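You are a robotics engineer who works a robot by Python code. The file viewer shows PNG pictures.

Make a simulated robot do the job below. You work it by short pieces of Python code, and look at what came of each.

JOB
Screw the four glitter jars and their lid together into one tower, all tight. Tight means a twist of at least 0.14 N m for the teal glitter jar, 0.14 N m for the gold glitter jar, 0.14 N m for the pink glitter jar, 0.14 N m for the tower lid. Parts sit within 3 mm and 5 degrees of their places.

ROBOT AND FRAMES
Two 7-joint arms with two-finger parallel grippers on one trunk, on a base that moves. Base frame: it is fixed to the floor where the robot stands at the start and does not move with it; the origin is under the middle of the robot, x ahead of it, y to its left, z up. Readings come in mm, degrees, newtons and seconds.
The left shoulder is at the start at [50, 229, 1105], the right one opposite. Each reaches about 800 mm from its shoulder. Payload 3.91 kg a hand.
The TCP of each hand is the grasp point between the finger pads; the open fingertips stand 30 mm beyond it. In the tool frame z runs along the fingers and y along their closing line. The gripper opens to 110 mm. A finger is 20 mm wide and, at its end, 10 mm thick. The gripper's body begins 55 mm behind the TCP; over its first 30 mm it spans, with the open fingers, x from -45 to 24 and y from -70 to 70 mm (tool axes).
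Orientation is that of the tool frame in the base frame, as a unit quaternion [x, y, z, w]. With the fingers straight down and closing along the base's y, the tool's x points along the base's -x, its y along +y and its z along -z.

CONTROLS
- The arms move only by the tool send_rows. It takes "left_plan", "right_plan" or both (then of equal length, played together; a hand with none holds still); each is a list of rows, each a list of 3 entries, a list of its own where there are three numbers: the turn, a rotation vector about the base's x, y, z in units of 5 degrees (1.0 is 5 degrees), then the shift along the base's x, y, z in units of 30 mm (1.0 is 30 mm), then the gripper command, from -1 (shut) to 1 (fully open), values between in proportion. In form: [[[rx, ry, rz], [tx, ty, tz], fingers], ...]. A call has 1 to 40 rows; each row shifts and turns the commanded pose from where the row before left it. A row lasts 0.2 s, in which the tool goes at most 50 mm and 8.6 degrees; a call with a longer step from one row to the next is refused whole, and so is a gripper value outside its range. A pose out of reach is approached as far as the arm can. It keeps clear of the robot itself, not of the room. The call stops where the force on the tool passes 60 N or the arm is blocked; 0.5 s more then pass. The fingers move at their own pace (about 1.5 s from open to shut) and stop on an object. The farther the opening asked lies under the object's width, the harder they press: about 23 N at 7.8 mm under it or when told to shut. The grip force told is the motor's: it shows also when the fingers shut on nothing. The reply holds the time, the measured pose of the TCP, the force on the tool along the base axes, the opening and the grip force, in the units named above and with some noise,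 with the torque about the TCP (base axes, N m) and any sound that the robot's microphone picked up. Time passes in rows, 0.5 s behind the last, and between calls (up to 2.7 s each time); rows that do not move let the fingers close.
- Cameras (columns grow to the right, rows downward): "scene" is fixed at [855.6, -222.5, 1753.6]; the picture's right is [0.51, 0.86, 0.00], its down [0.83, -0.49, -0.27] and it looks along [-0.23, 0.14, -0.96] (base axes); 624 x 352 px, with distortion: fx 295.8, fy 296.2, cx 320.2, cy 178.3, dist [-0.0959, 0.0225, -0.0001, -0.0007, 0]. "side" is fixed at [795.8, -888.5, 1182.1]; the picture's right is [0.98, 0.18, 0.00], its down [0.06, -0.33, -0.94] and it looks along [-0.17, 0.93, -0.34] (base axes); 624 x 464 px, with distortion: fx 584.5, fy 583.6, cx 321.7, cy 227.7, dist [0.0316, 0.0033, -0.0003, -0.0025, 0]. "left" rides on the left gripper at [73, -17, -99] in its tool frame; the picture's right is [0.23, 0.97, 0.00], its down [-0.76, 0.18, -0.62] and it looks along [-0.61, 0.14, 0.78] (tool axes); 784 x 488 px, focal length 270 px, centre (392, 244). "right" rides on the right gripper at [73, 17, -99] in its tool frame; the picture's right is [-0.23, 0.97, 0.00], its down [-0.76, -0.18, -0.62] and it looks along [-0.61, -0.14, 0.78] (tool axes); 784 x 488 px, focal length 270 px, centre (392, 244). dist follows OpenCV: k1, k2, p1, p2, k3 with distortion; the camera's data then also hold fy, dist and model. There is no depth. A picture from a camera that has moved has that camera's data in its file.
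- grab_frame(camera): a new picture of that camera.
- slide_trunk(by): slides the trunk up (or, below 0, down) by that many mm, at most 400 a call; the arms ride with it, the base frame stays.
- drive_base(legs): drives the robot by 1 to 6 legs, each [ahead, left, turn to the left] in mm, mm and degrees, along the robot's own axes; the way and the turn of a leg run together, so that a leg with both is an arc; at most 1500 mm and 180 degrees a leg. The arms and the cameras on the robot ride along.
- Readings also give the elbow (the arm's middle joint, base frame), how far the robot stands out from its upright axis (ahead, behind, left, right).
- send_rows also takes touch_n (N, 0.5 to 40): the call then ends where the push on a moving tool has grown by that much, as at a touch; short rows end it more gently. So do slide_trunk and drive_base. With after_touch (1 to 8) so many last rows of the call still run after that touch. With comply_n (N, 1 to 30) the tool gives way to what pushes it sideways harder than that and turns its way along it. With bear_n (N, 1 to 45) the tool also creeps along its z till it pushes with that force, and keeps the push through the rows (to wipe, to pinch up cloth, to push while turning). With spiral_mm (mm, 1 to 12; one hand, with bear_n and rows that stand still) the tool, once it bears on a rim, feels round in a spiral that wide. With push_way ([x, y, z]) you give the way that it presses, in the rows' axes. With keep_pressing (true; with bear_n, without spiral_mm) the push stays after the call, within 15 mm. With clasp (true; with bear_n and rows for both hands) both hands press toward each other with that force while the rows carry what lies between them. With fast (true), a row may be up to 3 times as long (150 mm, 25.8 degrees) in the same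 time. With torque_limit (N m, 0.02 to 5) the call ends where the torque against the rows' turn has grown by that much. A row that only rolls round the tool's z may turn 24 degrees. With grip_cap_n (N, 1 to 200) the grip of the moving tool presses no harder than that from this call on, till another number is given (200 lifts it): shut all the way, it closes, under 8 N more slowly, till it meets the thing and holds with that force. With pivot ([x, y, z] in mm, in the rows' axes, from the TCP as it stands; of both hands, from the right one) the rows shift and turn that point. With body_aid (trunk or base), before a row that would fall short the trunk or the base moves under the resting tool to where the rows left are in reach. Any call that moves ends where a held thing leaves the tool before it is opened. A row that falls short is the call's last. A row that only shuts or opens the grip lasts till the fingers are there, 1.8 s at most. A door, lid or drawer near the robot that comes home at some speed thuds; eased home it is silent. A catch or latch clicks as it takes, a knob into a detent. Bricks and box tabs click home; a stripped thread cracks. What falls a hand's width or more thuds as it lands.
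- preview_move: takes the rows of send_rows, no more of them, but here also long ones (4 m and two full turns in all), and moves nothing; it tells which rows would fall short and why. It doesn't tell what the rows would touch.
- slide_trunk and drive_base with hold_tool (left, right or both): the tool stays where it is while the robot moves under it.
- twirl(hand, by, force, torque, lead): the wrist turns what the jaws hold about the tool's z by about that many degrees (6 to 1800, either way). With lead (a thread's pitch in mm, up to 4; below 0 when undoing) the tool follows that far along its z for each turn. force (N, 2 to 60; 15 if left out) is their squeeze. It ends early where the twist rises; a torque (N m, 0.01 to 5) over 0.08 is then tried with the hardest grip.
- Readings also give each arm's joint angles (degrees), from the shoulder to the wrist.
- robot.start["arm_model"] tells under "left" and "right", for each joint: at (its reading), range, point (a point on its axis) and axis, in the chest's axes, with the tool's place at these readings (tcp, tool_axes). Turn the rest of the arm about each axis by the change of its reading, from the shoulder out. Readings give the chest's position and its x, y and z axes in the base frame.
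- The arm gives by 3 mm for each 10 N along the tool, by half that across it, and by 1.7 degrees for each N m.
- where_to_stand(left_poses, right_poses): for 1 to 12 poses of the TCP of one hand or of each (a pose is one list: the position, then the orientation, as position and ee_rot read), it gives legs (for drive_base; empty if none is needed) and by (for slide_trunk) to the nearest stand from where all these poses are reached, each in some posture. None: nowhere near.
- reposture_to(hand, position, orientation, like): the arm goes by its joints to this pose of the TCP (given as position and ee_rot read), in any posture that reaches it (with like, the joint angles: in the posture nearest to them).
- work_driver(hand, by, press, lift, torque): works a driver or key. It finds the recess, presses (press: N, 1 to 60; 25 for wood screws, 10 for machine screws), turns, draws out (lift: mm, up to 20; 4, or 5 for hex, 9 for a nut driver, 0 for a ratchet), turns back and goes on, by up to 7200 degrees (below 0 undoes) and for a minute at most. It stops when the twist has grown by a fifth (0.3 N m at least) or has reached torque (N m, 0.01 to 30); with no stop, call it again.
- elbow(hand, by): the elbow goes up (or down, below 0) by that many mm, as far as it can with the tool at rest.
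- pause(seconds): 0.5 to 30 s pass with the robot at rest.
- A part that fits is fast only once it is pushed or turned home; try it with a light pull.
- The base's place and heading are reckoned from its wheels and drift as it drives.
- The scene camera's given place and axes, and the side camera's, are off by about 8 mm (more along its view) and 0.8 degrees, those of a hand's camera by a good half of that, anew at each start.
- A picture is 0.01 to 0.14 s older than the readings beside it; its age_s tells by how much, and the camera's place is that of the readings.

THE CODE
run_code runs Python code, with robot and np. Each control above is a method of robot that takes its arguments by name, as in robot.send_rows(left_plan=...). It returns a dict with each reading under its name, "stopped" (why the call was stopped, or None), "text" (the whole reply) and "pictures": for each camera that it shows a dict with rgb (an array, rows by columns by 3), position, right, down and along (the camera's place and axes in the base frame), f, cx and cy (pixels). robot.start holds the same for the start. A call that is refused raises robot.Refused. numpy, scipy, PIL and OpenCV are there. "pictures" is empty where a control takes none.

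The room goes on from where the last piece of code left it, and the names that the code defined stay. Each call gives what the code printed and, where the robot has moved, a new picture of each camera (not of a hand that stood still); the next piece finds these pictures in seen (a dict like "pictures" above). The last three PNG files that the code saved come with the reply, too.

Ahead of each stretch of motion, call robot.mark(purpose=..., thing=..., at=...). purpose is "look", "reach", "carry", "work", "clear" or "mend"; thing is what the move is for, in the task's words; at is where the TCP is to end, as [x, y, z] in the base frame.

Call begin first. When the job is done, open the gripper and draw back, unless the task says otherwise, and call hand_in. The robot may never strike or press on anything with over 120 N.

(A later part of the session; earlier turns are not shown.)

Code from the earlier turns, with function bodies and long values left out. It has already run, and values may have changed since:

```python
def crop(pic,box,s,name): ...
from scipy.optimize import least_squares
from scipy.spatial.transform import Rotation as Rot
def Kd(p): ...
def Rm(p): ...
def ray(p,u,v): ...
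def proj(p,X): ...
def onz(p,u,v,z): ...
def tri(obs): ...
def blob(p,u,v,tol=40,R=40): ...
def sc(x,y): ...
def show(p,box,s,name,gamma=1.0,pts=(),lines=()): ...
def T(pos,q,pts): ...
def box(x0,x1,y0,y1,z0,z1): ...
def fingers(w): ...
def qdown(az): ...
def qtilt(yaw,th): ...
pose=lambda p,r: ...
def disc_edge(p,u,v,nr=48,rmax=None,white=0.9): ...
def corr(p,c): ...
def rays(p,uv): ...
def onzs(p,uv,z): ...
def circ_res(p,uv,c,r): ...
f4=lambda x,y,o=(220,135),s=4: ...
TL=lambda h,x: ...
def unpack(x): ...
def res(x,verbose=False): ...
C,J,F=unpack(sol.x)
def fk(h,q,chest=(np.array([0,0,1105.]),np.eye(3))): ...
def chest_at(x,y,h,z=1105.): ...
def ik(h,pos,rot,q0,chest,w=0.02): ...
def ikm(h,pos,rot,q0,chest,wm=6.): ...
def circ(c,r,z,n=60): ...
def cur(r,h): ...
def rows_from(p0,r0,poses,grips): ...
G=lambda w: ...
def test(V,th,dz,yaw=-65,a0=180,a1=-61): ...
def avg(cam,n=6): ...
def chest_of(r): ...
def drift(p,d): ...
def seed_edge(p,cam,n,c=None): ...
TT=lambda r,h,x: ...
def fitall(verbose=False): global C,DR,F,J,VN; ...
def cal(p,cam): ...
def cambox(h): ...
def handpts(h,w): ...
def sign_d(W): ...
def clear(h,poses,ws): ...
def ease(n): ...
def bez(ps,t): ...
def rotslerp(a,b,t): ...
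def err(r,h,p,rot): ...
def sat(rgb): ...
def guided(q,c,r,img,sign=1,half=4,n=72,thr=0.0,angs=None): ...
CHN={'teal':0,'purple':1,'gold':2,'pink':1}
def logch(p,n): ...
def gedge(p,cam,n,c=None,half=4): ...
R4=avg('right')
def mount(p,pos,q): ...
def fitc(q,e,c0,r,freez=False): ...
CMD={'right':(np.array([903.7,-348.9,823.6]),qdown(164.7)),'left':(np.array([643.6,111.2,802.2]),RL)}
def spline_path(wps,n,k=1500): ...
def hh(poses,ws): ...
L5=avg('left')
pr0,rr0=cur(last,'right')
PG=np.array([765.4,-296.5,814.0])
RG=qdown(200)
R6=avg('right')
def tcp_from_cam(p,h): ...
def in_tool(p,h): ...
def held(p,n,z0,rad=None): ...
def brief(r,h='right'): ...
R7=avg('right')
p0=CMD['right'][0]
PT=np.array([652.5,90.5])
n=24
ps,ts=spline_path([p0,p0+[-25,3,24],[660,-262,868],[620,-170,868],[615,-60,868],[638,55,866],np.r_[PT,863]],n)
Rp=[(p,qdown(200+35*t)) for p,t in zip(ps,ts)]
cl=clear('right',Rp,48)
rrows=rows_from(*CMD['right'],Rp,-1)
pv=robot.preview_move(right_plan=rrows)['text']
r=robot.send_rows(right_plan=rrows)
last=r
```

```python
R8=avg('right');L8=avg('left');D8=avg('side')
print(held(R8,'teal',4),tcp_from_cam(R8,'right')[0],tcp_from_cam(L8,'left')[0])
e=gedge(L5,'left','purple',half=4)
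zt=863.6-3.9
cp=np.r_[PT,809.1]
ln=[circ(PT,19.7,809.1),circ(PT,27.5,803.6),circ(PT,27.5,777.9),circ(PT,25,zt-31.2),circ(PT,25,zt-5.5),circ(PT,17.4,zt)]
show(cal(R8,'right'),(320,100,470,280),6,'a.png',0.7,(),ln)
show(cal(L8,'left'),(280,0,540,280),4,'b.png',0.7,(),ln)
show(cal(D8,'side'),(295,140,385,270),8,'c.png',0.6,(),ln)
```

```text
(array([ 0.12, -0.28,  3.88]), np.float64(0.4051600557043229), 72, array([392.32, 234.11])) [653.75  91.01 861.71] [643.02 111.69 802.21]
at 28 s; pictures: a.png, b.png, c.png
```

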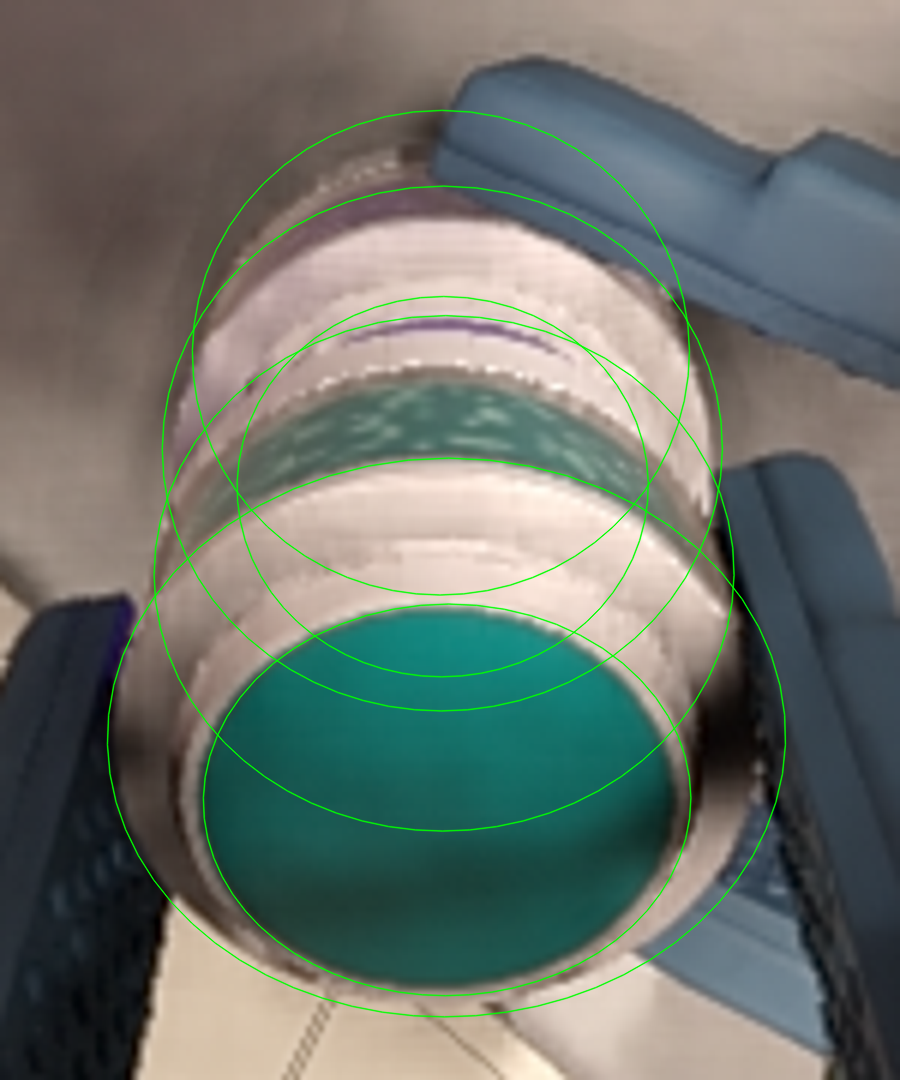

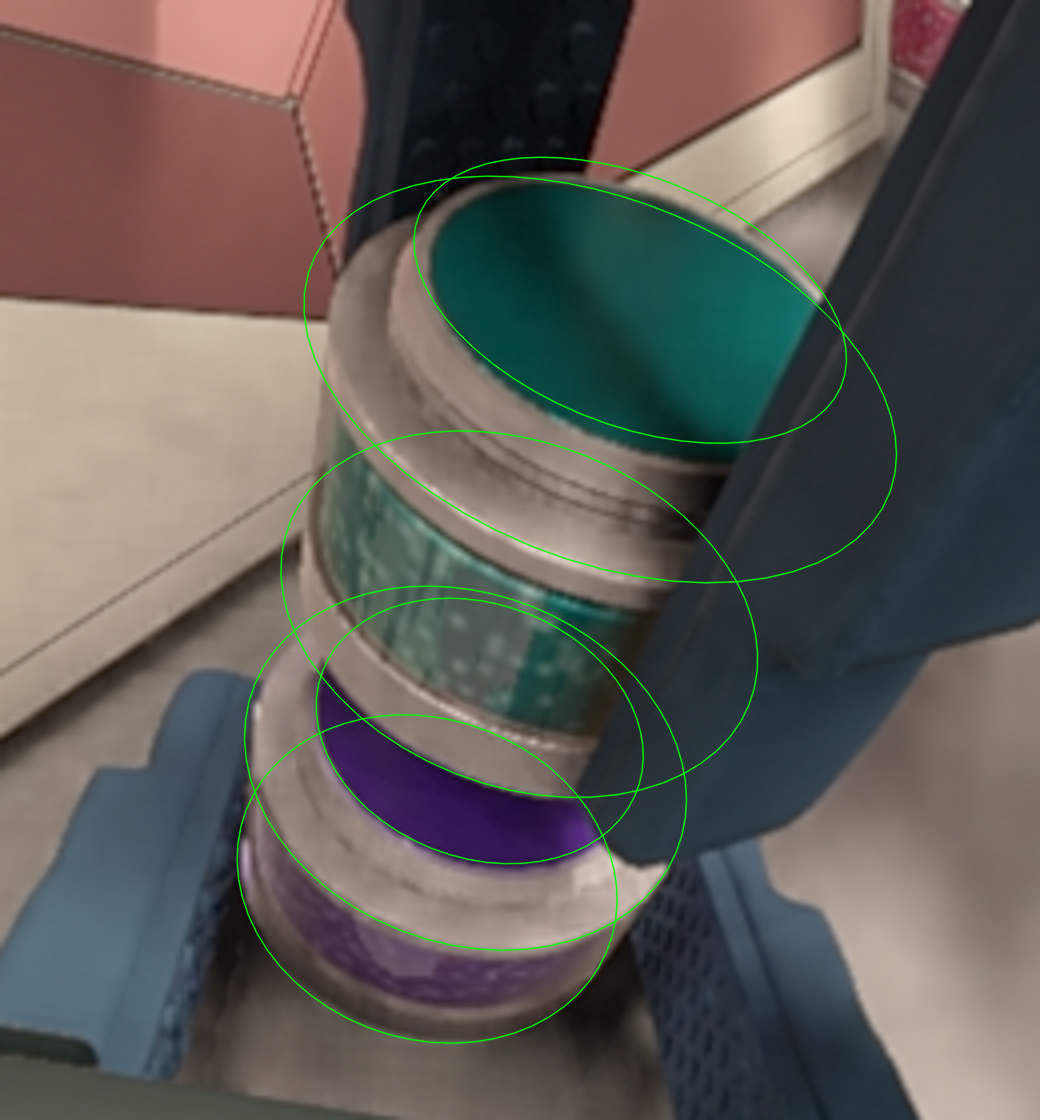

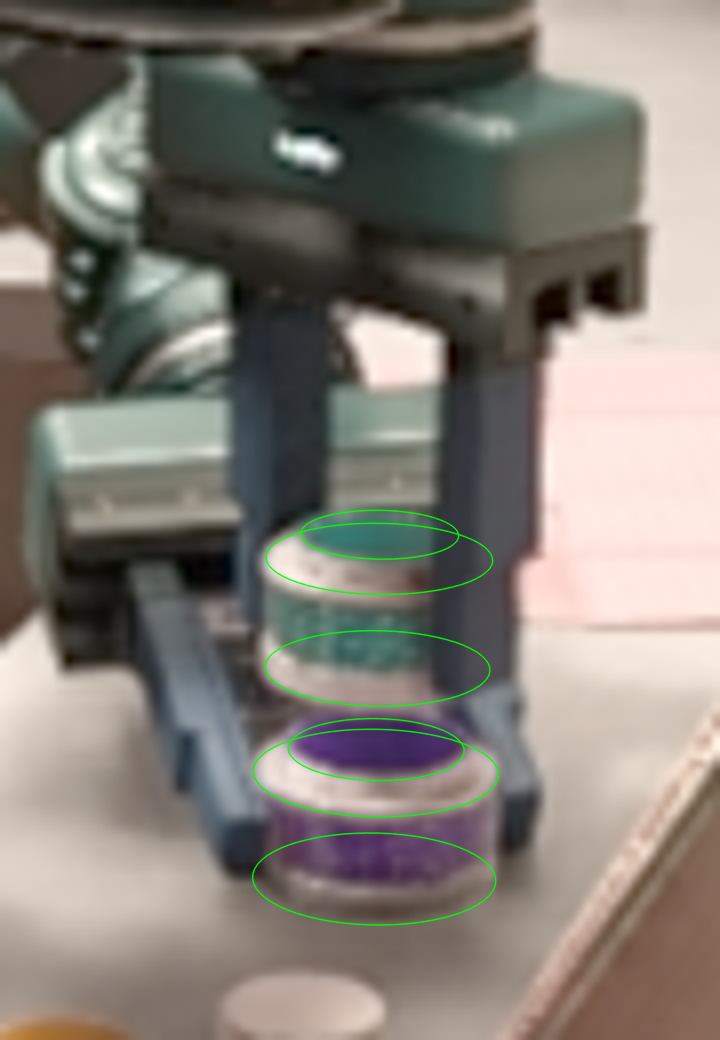

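```python
gray=lambda p:p['rgb'].astype(float).mean(2)
def fitxy(q,e,c0,r):
    s=least_squares(lambda x:circ_res(q,e,np.r_[x,c0[2]],r),c0[:2],loss='soft_l1',f_scale=.3); return s.x,np.std(s.fun)
# nominal right camera in the tool frame (fixed)
def rcam(p,pos,rot):
    o=in_tool(p,'right'); q=dict(o); q['position']=np.array(pos)+rot.apply(o['position'])
    for k in('right','down','along'): q[k]=rot.apply(o[k])
    return q
qR=rcam(R8,*CMD['right'])
ang=np.r_[np.arange(235-80,235-5,4),np.arange(235-5,235+80,4)]
e=guided(qR,np.r_[PT,803.6],27.3,gray(R8),-1,5,thr=6,angs=ang); 
s=least_squares(lambda x:circ_res(qR,e,np.r_[x[:2],803.6],x[2]),[*PT,27.3],loss='soft_l1',f_scale=.2); print('right cam: purple shoulder',s.x,np.round(s.fun,1))
print(fitxy(qR,e,np.r_[PT,803.6],27.2))
e2=guided(qR,np.r_[PT,809.1],19.7,R8['rgb'][...,1].astype(float),1,4,thr=6,angs=np.arange(235-20,235+35,3)); print('purple disc',fitxy(qR,e2,cp,19.6),len(e2))
# left camera: fixed pose = mean of readings
def lcam(p):
    o=in_tool(p,'left'); q=dict(o); pos=np.array([643.5,111.0,802.35]); rot=Rot.from_quat([0.702,-0.451,0.464,0.296]); q['position']=pos+rot.apply(o['position'])
    for k in('right','down','along'): q[k]=rot.apply(o[k])
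    return q
qL=lcam(L8)
ep=guided(qL,cp,19.7,L5['rgb'][...,1].astype(float),1,4,72,8); print('left cam purple',fitc(qL,ep,cp,19.7),fitc(qL,ep,cp,19.6,True))
def pick(p,uv): return np.array(uv,float)
c=np.r_[PT+[-1.5,0],859.1]
for half in(6,3):
    et=guided(qL,c,17.4,L8['rgb'][...,0].astype(float),1,half,thr=4,angs=np.arange(-70,115,4)); f=fitxy(qL,et,c,17.4); c[:2]=f[0]
print('left cam teal',f,len(et),fitc(qL,et,c,17.4,True))
ln=[circ(c,17.4,c[2]),circ(c,24.8,c[2]-5.5),circ(c,24.8,c[2]-31.2)]
show(qL,(280,0,540,280),4,'b.png',0.7,(),ln)
show(qR,(320,100,470,280),6,'a.png',0.7,(),[circ(s.x,s.x[2],803.6),circ(s.x,19.6,809.1)])
```

```text
right cam: purple shoulder [653.53  91.83  27.04] [-0.  -0.3 -0.3 -0.4 -0.2  0.2  0.6  0.6  0.2  0.2  0.3 -0.   0.1 -0.4 -0.1  0.   0.1  0.2 -0.  -0.2 -0.1 -0.2 -0.1  0.2  0.  -0.2 -0.2  0.1  0.2
  0.3  0.1 -0.7 -0.3 -0.4  0.2 -0.3  0.1 -0.1  2.2  0.6]
(array([653.65,  91.97]), np.float64(0.4656996492980197))
purple disc (array([654.22,  90.42]), np.float64(0.6236028470395205)) 19
left cam purple (array([652.45,  90.16,  19.72]), np.float64(0.10073900377393712)) (array([652.31,  90.69, 809.7 ]), np.float64(0.10073900409643803))
left cam teal (array([651.07,  90.35]), np.float64(0.39012208689369526)) 47 (array([652.09,  88.27, 857.83]), np.float64(0.25981726861134546))
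at 28 s; pictures: b.png, a.png
```

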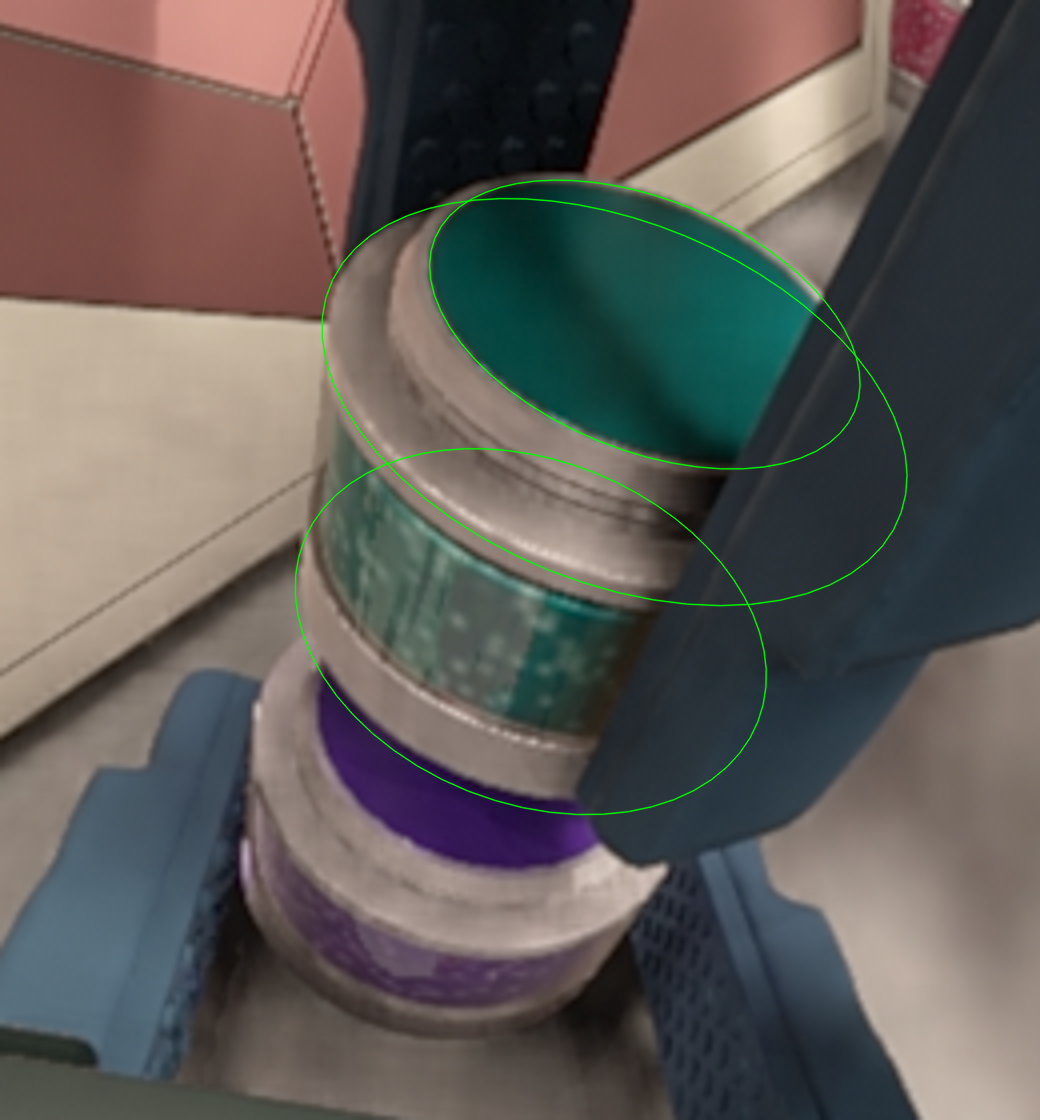

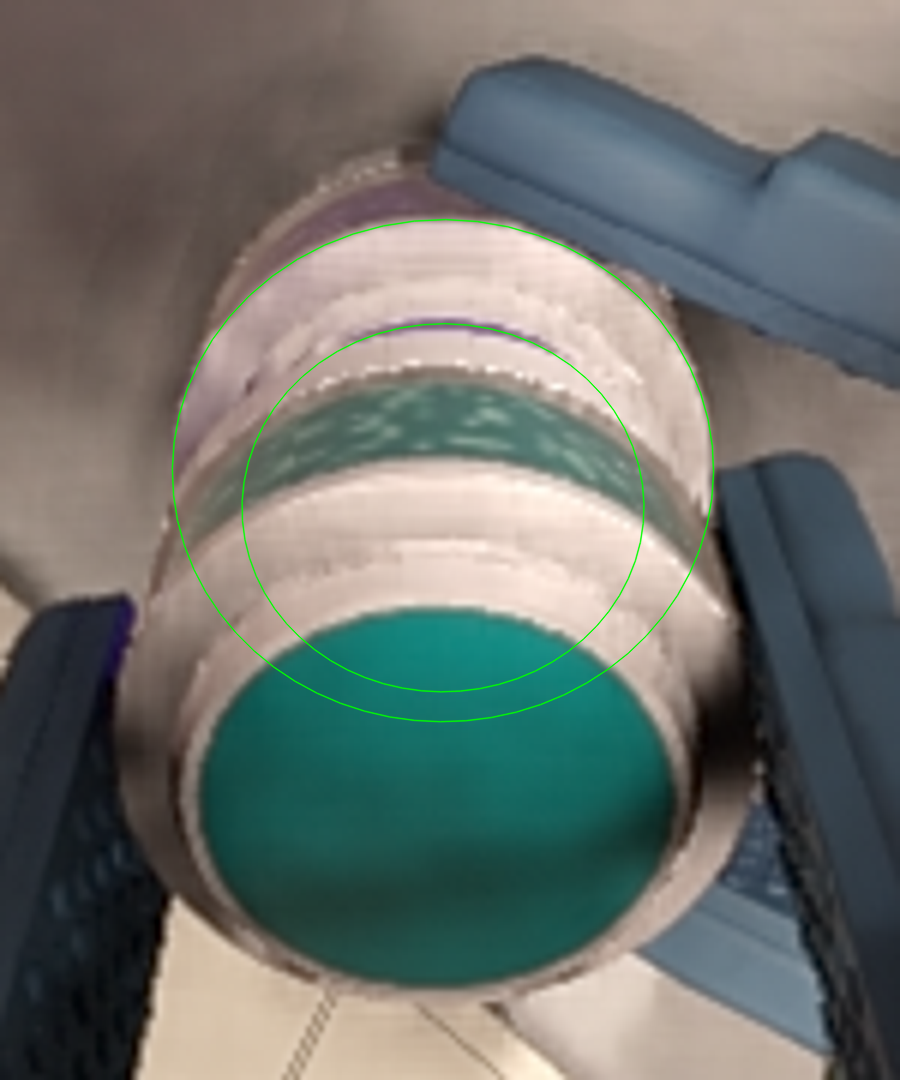

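```python
PT=np.array([653.4,91.8]); p0=CMD['right'][0]
Rp=[]
for z,t in zip((859,854.5,850,846.5),(.35,.7,.95,1)): Rp.append((np.r_[p0[:2]+(PT-p0[:2])*t,z],qdown(235-13*t)))
Rp+=[(np.r_[PT,z],qdown(222)) for z in np.arange(845.5,836,-0.9)]
print(hh(Rp,48).round(1))
robot.mark(purpose='carry',thing='teal glitter jar',at=[*PT.tolist(),841])
r=robot.send_rows(right_plan=rows_from(*CMD['right'],Rp,-1),touch_n=3); last=r; print(r['text'])
```

```text
[12.4  8.9  7.7  7.7  7.7  7.9  8.1  8.1  7.9  7.7  7.7  7.7  7.7  7.8  7.8]
time: 30.5
left_position: [644.3, 110.2, 802.5]
left_ee_rot: [0.702, -0.451, 0.464, 0.296]
left_ft_force: [0.4, -0.4, -0.1]
left_moment: [0.0, 0.01, 0.05]
left_width: 52.3
left_gripper_force: 23.2
left_joint angles: [51.2, 56.9, -88.2, 110.1, 135.6, -15.5, 96.2]
left_elbow: [371.9, 462.7, 991.3]
right_position: [653.7, 92.8, 843.9]
right_ee_rot: [-0.359, 0.933, 0.0, 0.0]
right_ft_force: [0.9, -0.9, 0.2]
right_moment: [-0.01, 0.04, -0.03]
right_width: 47.7
right_gripper_force: 23.4
right_joint angles: [82.9, 4.6, -95.7, 88.9, -97.0, 83.7, -126.8]
right_elbow: [660.1, -208.3, 1068.3]
right joints allow a turn about the tool's z of: [310.0, -40.0]
trunk travel left (down, up): [-329.0, 174.0]
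robot x, y, heading: [265.1, -33.6, 10.3]
stands out: [454.0, 295.0, 540.0, 295.0]
chest position: [265.3, -38.2, 1109.8]
chest axes: [[0.9842, 0.1773, 0.0], [-0.1773, 0.9842, 0.0], [0.0, 0.0, 1.0]]
stopped in row 10 (right hand): the force on the tool changed by as much as was asked; the commanded pose now lies on the row's line, as far along as the tool got
at 30 s; pictures: scene, right, side
```

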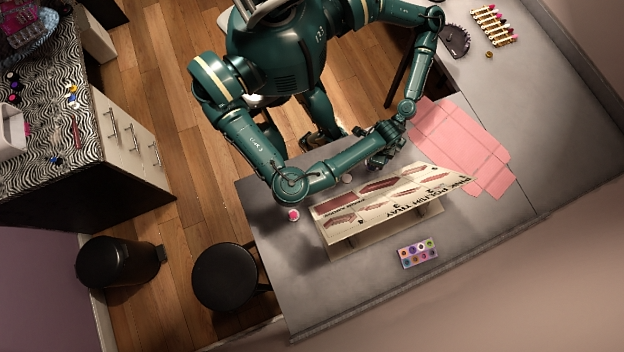

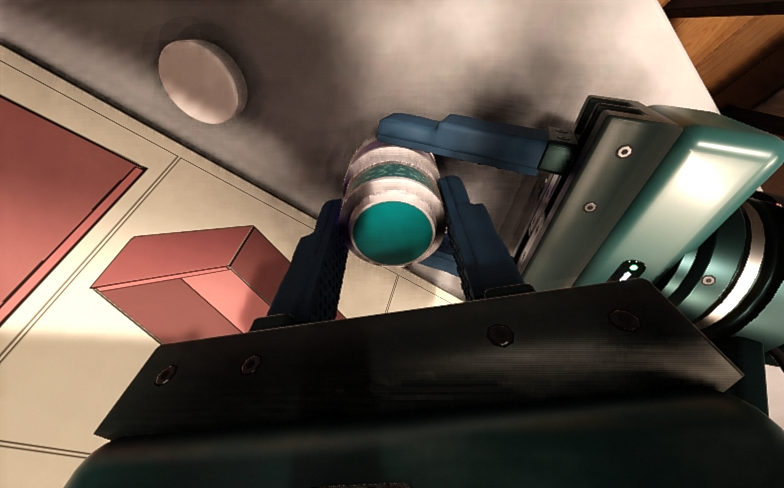

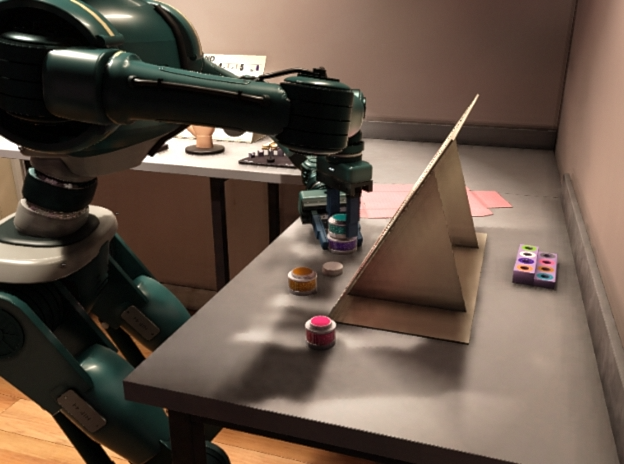

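```python
L9=avg('left');R9=avg('right');D9=avg('side')
qL=lcam(L9)
c=np.r_[652.4,90.2,839.5]
for half in(6,3):
    et=guided(qL,c,17.4,L9['rgb'][...,0].astype(float),1,half,thr=4,angs=np.r_[np.arange(-100,90,4),np.arange(170,260,4)]); f=fitxy(qL,et,c,17.4); c[:2]=f[0]
print(f,fitc(qL,et,c,17.4,True)); print(held(R9,'teal',4))
PP=np.array([652.45,90.16])
show(qL,(290,60,510,280),5,'a.png',0.7,(),[circ(c,17.4,c[2]),circ(PP,27.2,803.6)])
show(qL,(290,60,510,280),5,'b.png',0.7)
show(cal(D9,'side'),(305,190,380,265),12,'c.png',0.6)
```

```text
(array([651.85,  90.99]), np.float64(0.29046426924663193)) (array([652.  ,  90.69, 839.25]), np.float64(0.29483804215373083))
(array([ 0.16, -0.29,  3.78]), np.float64(0.5253757770514289), 72, array([392.17, 234.23]))
at 30 s; pictures: a.png, b.png, c.png
```

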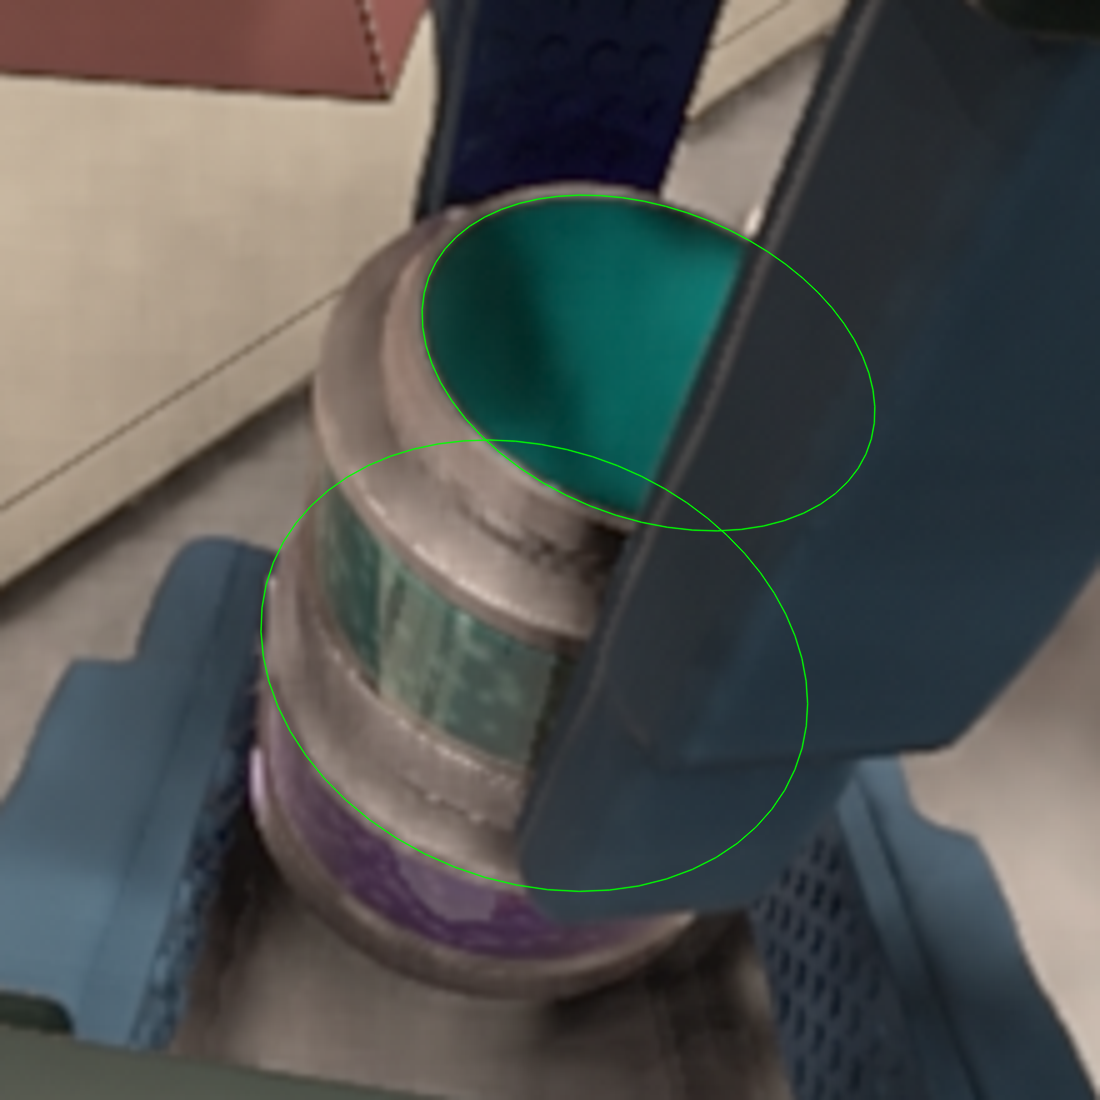

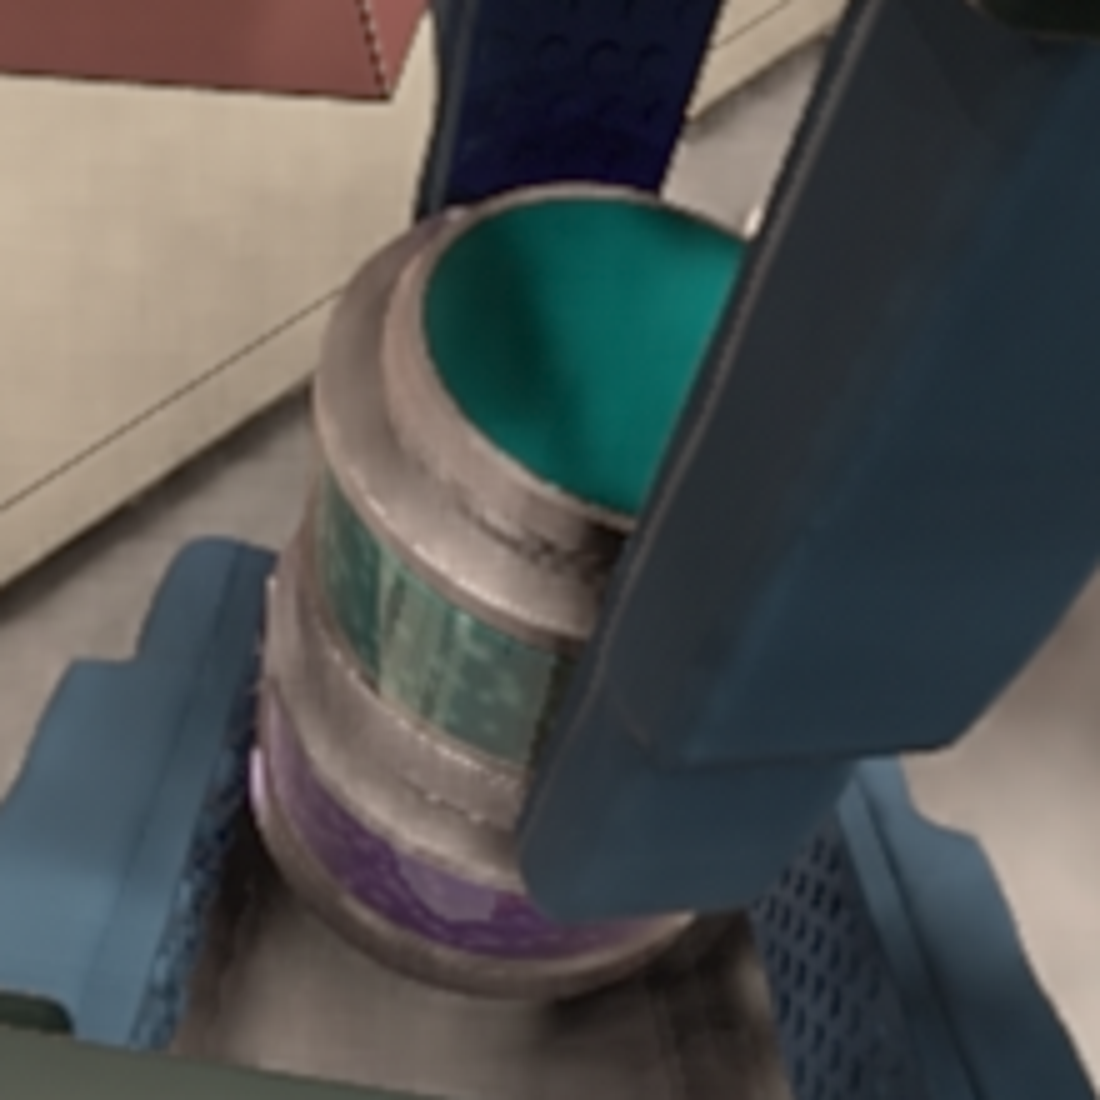

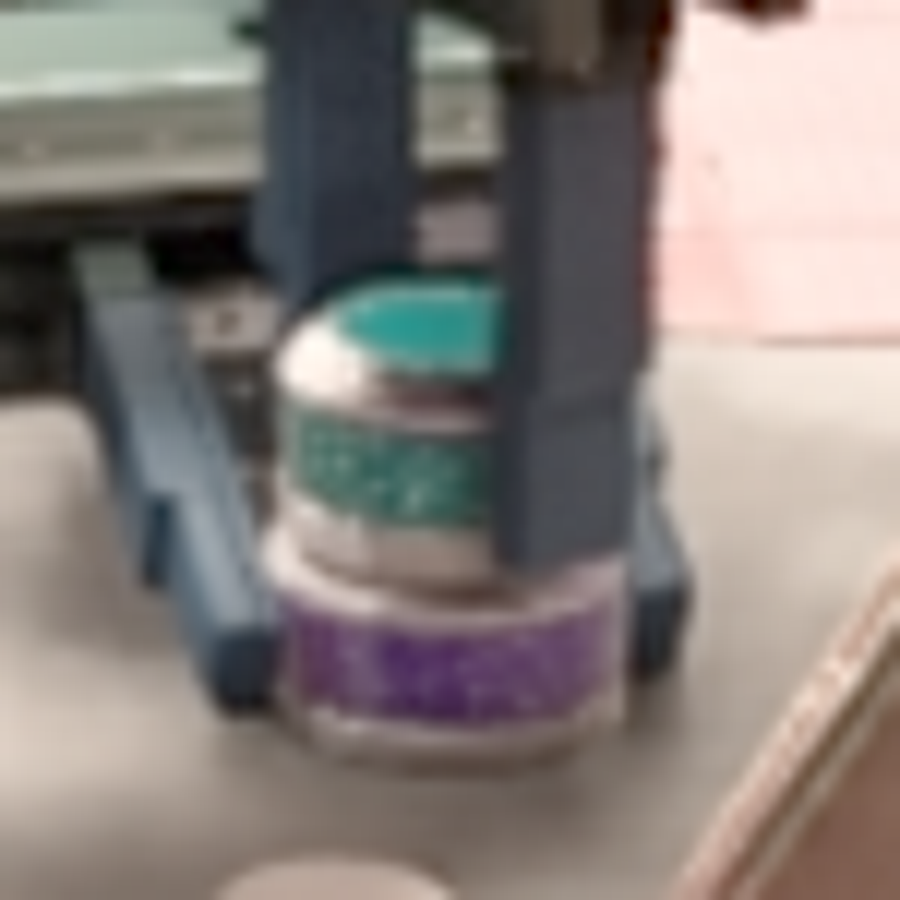

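```python
def roll(steps,g=-1,dz=0): return [[[0,0,-s/5.],[0,0,dz/30.],g] for s in steps]
robot.mark(purpose='work',thing='teal glitter jar',at=[*PT.tolist(),842])
r=robot.send_rows(right_plan=roll([0,4,7,8,8,8,7,3]),bear_n=5,torque_limit=0.15); last=r; print(r['text'])
def top_left(n,c,angs=None,rad=None,p=None):
    p=p or avg('left'); q=lcam(p); c=np.array(c,float); rad=rad or J[n][3]
    for half in(6,3):
        et=guided(q,c,rad,p['rgb'][...,CHN[n]].astype(float),1,half,thr=4,angs=angs); f=fitxy(q,et,c,rad); c[:2]=f[0]
    return f,fitc(q,et,c,rad,True),len(et),p
o=top_left('teal',[652,90.7,839.3]); print(o[:3]); L10=o[3]
show(lcam(L10),(290,60,510,280),5,'a.png',0.7)
print(held(avg('right'),'teal',4))
```

```text
time: 32.4
left_position: [644.2, 110.3, 802.5]
left_ee_rot: [0.703, -0.451, 0.464, 0.296]
left_ft_force: [0.0, 0.5, 0.3]
left_moment: [0.01, 0.0, -0.01]
left_width: 52.3
left_gripper_force: 22.7
left_joint angles: [51.1, 56.9, -88.0, 110.0, 135.6, -15.7, 96.1]
left_elbow: [371.9, 462.7, 991.3]
right_position: [653.7, 92.6, 843.5]
right_ee_rot: [0.025, 1.0, -0.001, 0.001]
right_ft_force: [0.8, -2.9, 4.6]
right_moment: [-0.01, 0.03, -0.01]
right_width: 47.7
right_gripper_force: 23.0
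right_joint angles: [81.5, 4.8, -94.2, 88.9, -98.4, 85.0, -82.2]
right_elbow: [660.0, -204.5, 1063.7]
right joints allow a turn about the tool's z of: [270.0, -90.0]
trunk travel left (down, up): [-329.0, 174.0]
robot x, y, heading: [265.1, -33.6, 10.3]
stands out: [451.0, 295.0, 540.0, 295.0]
chest position: [265.2, -38.4, 1109.8]
chest axes: [[0.9842, 0.1773, 0.0002], [-0.1773, 0.9842, 0.0001], [-0.0002, -0.0001, 1.0]]
((array([652.42,  91.4 ]), np.float64(0.192061886462394)), (array([652.44,  89.9 , 838.16]), np.float64(0.08508259892591923)), 32)
(array([ 0.11, -0.24,  3.86]), np.float64(0.3840941939917891), 72, array([392.41, 234.15]))
at 32 s; pictures: scene, right, side, a.png
```

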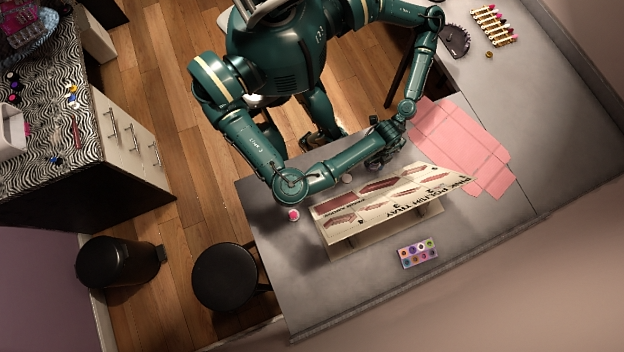

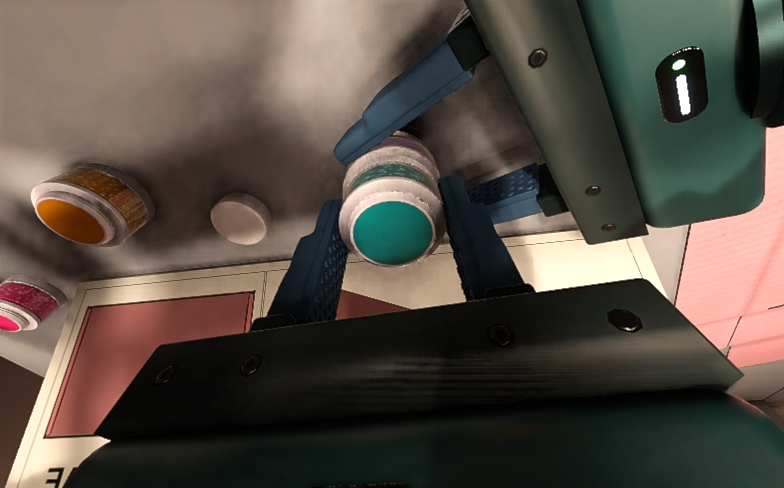

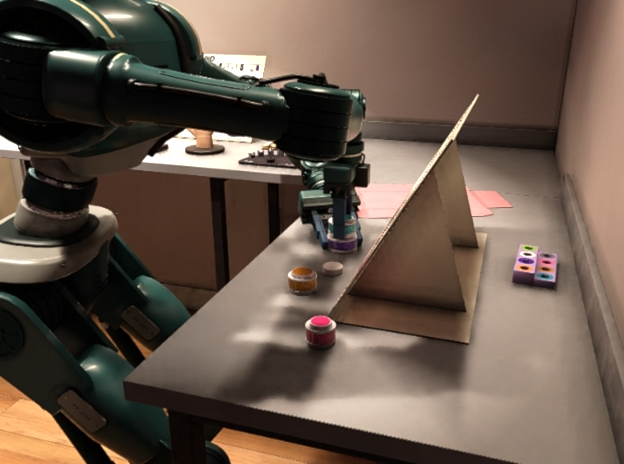

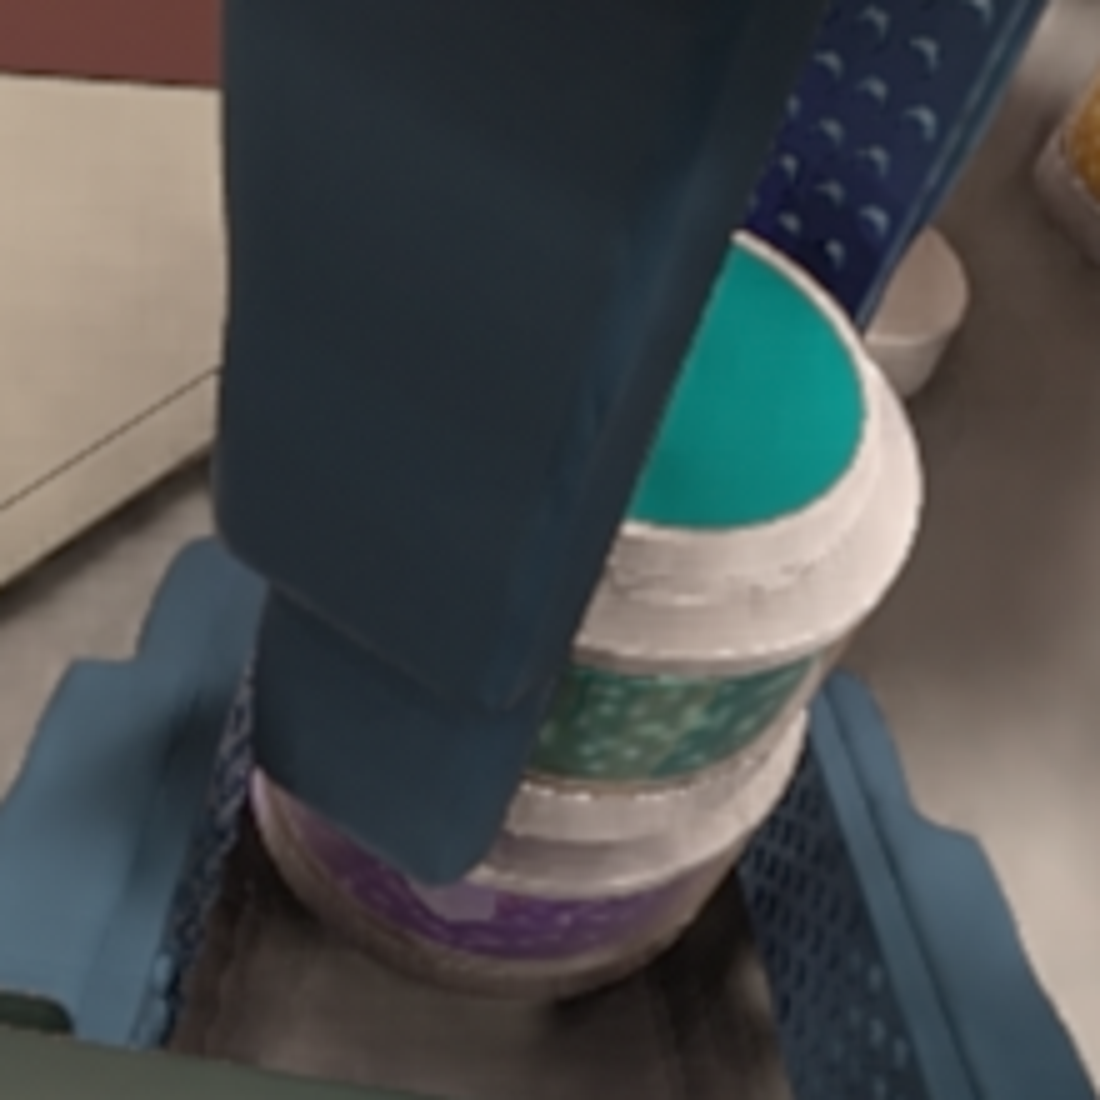

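```python
def row(turn=0,d=(0,0,0),g=-1): return [[0,0,turn/5.],[d[0]/30.,d[1]/30.,d[2]/30.],g]
g=G(53.3)
plan=[row(0,(0,0,0),g),row(5,(0,-0.3,3),g),row(8,(-0.1,-0.3,3.3),g),row(8.5,(0,0,2.2),g),row(20,g=g),row(22,g=g),row(17,g=g),row(0,g=g),row(0,g=-1)]
pv=robot.preview_move(right_plan=plan)['text'];print(pv)
assert 'every row' in pv
robot.mark(purpose='reach',thing='teal glitter jar',at=[653.4,91.3,851.5])
r=robot.send_rows(right_plan=plan); last=r; print(r['text'])
o=top_left('teal',[652.4,90,838.2]); print(o[:3]); L11=o[3]
show(lcam(L11),(290,60,510,280),5,'a.png',0.7)
R11=avg('right');print(held(R11,'teal',13))
```

```text
every row is in reach
time: 35.4
left_position: [644.2, 110.2, 802.6]
left_ee_rot: [0.703, -0.451, 0.464, 0.296]
left_ft_force: [-1.2, -0.7, -0.3]
left_mean force: [-0.74, 0.23, 0.08]
left_moment: [0.03, -0.05, -0.04]
left_width: 52.3
left_gripper_force: 23.0
left_joint angles: [51.1, 56.9, -88.1, 110.1, 135.6, -15.6, 96.1]
left_elbow: [371.9, 462.7, 991.3]
right_position: [653.2, 92.7, 851.3]
right_ee_rot: [-0.626, 0.779, 0.0, 0.003]
right_ft_force: [0.7, 0.1, 0.0]
right_mean force: [0.68, -0.36, -0.08]
right_moment: [0.04, 0.02, 0.01]
right_width: 47.5
right_gripper_force: 22.8
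right_joint angles: [84.7, 4.6, -96.4, 89.5, -95.5, 83.1, -161.8]
right_elbow: [661.8, -208.2, 1079.6]
right joints allow a turn about the tool's z of: [340.0, -10.0]
trunk travel left (down, up): [-329.0, 174.0]
robot x, y, heading: [265.1, -33.6, 10.3]
stands out: [464.0, 295.0, 540.0, 295.0]
chest position: [265.3, -38.2, 1109.8]
chest axes: [[0.9842, 0.1773, 0.0], [-0.1773, 0.9842, 0.0], [0.0, 0.0, 1.0]]
((array([652.42,  89.86]), np.float64(0.40363089309738825)), (array([652.39,  89.98, 838.3 ]), np.float64(0.4003032862160073)), 72)
(array([ 0.38, -0.36, 11.73]), np.float64(0.23113356445232194), 72, array([392.01, 223.45]))
at 35 s; pictures: scene, right, side, a.png
```

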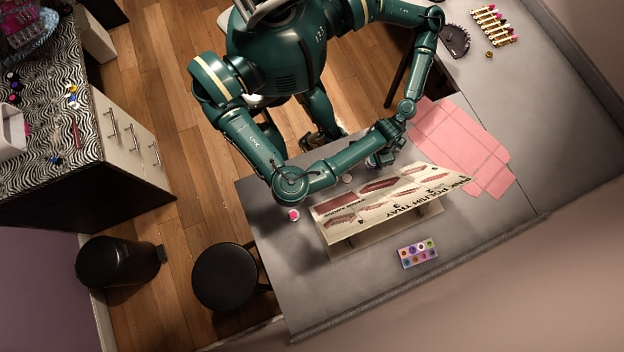

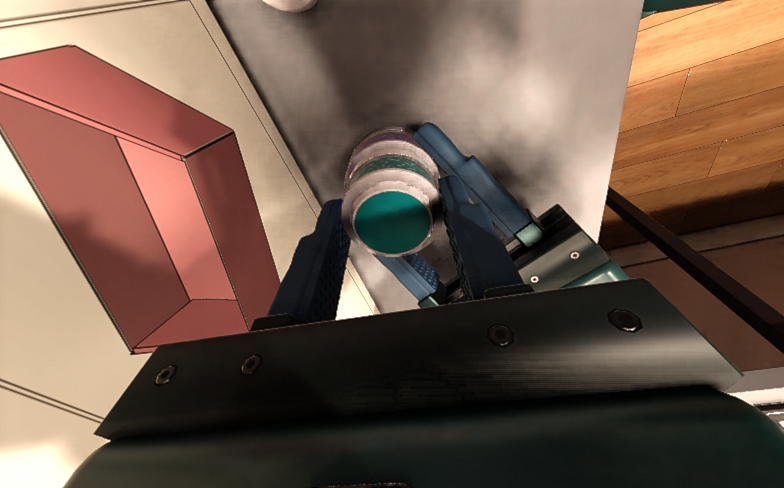

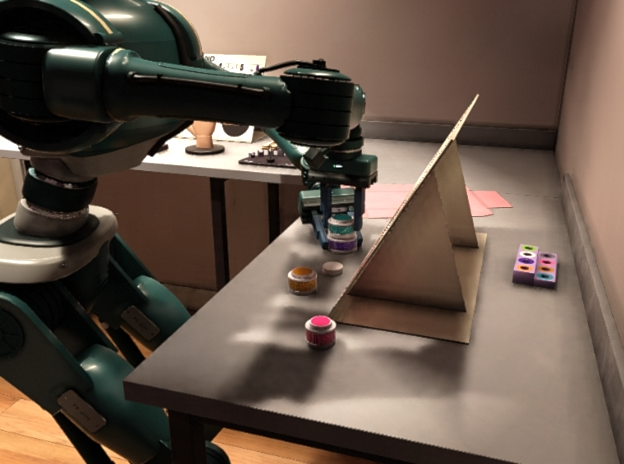

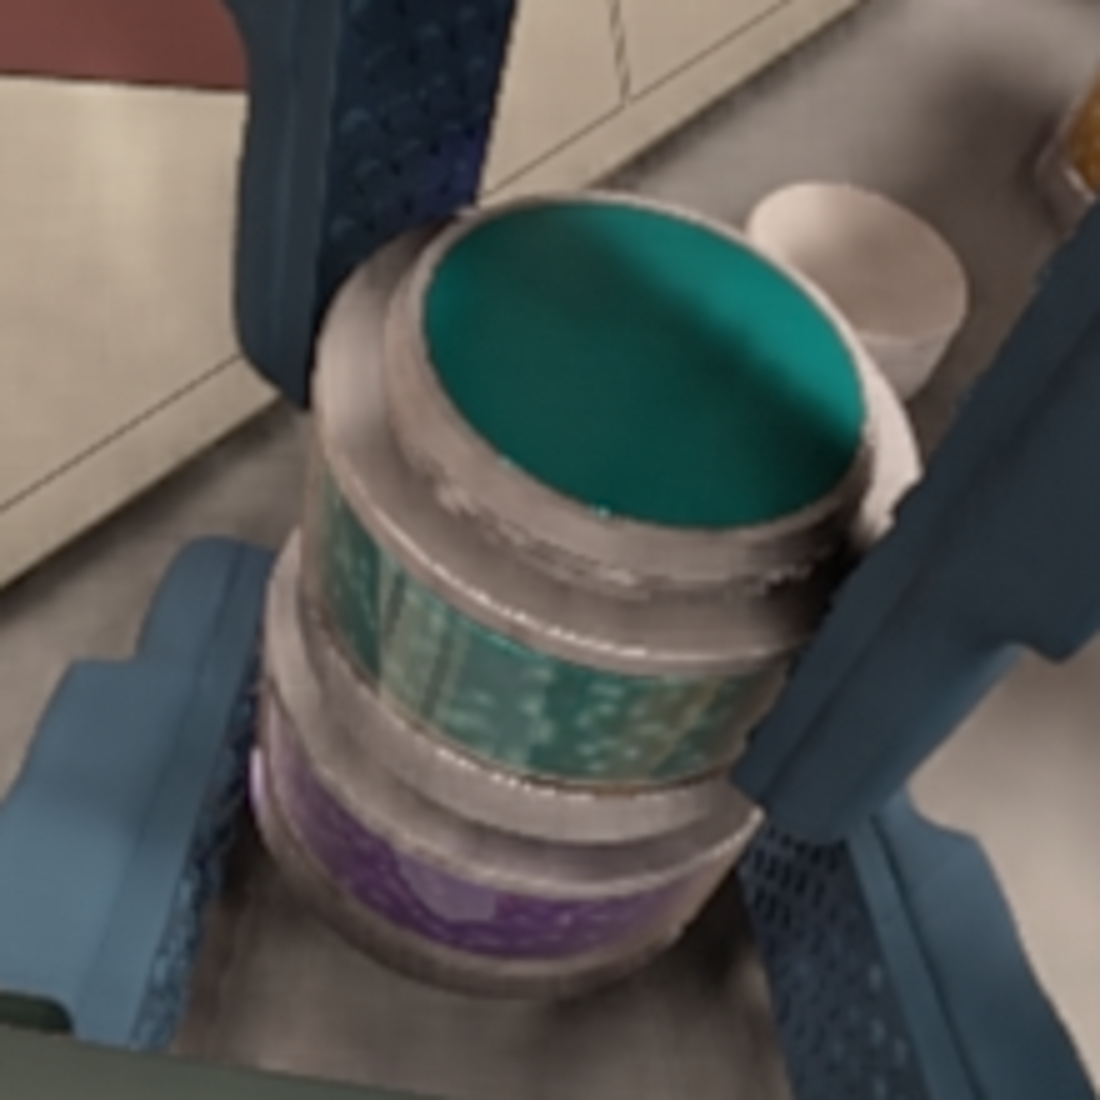

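```python
robot.mark(purpose='work',thing='teal glitter jar',at=[653.4,91.3,847.5])
r=robot.send_rows(right_plan=roll([6,10,12,12,12,12,12,12,12,8,4]),bear_n=4,torque_limit=0.12); last=r; print(r['text'])
o=top_left('teal',[652.4,90,837.5]); print(o[:3]); L12=o[3]
R12=avg('right');print(held(R12,'teal',12))
D12=avg('side');S12=avg('scene')
show(D12,(270,120,400,270),7,'a.png',0.5,(),[TT(last,'right',b) for b in cambox('right')]+[TT(last,'left',b) for b in cambox('left')]) if False else show(cal(D12,'side'),(270,120,400,270),7,'a.png',0.5,(),[TT(last,'right',b) for b in cambox('right')]+[TT(last,'left',b) for b in cambox('left')])
show(D12,(270,120,400,270),7,'b.png',0.5)
```

```text
time: 38.0
left_position: [643.7, 111.6, 802.6]
left_ee_rot: [0.703, -0.451, 0.464, 0.296]
left_ft_force: [-2.8, 2.0, 0.1]
left_moment: [-0.04, -0.03, -0.06]
left_width: 52.3
left_gripper_force: 23.1
left_joint angles: [51.0, 57.0, -88.0, 110.1, 135.7, -15.8, 96.0]
left_elbow: [371.9, 462.7, 991.3]
right_position: [652.8, 92.1, 849.6]
right_ee_rot: [0.296, 0.955, -0.002, 0.003]
right_ft_force: [3.0, -2.1, 3.1]
right_moment: [-0.05, -0.02, 0.04]
right_width: 47.5
right_gripper_force: 22.7
right_joint angles: [81.6, 4.8, -93.1, 89.3, -98.5, 86.4, -50.3]
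right_elbow: [661.9, -203.5, 1063.0]
right joints allow a turn about the tool's z of: [230.0, -120.0]
trunk travel left (down, up): [-329.0, 174.0]
robot x, y, heading: [265.1, -33.6, 10.3]
stands out: [460.0, 295.0, 541.0, 295.0]
chest position: [265.3, -38.2, 1109.8]
chest axes: [[0.9841, 0.1773, 0.0001], [-0.1773, 0.9841, 0.0], [-0.0001, 0.0, 1.0]]
((array([652.4 ,  89.94]), np.float64(0.32268257182650073)), (array([652.39,  90.01, 837.56]), np.float64(0.32218474354319576)), 63)
(array([ 0.24, -0.36, 12.01]), np.float64(0.12993134623595556), 72, array([392.07, 223.36]))
at 38 s; pictures: scene, right, side, a.png, b.png
```

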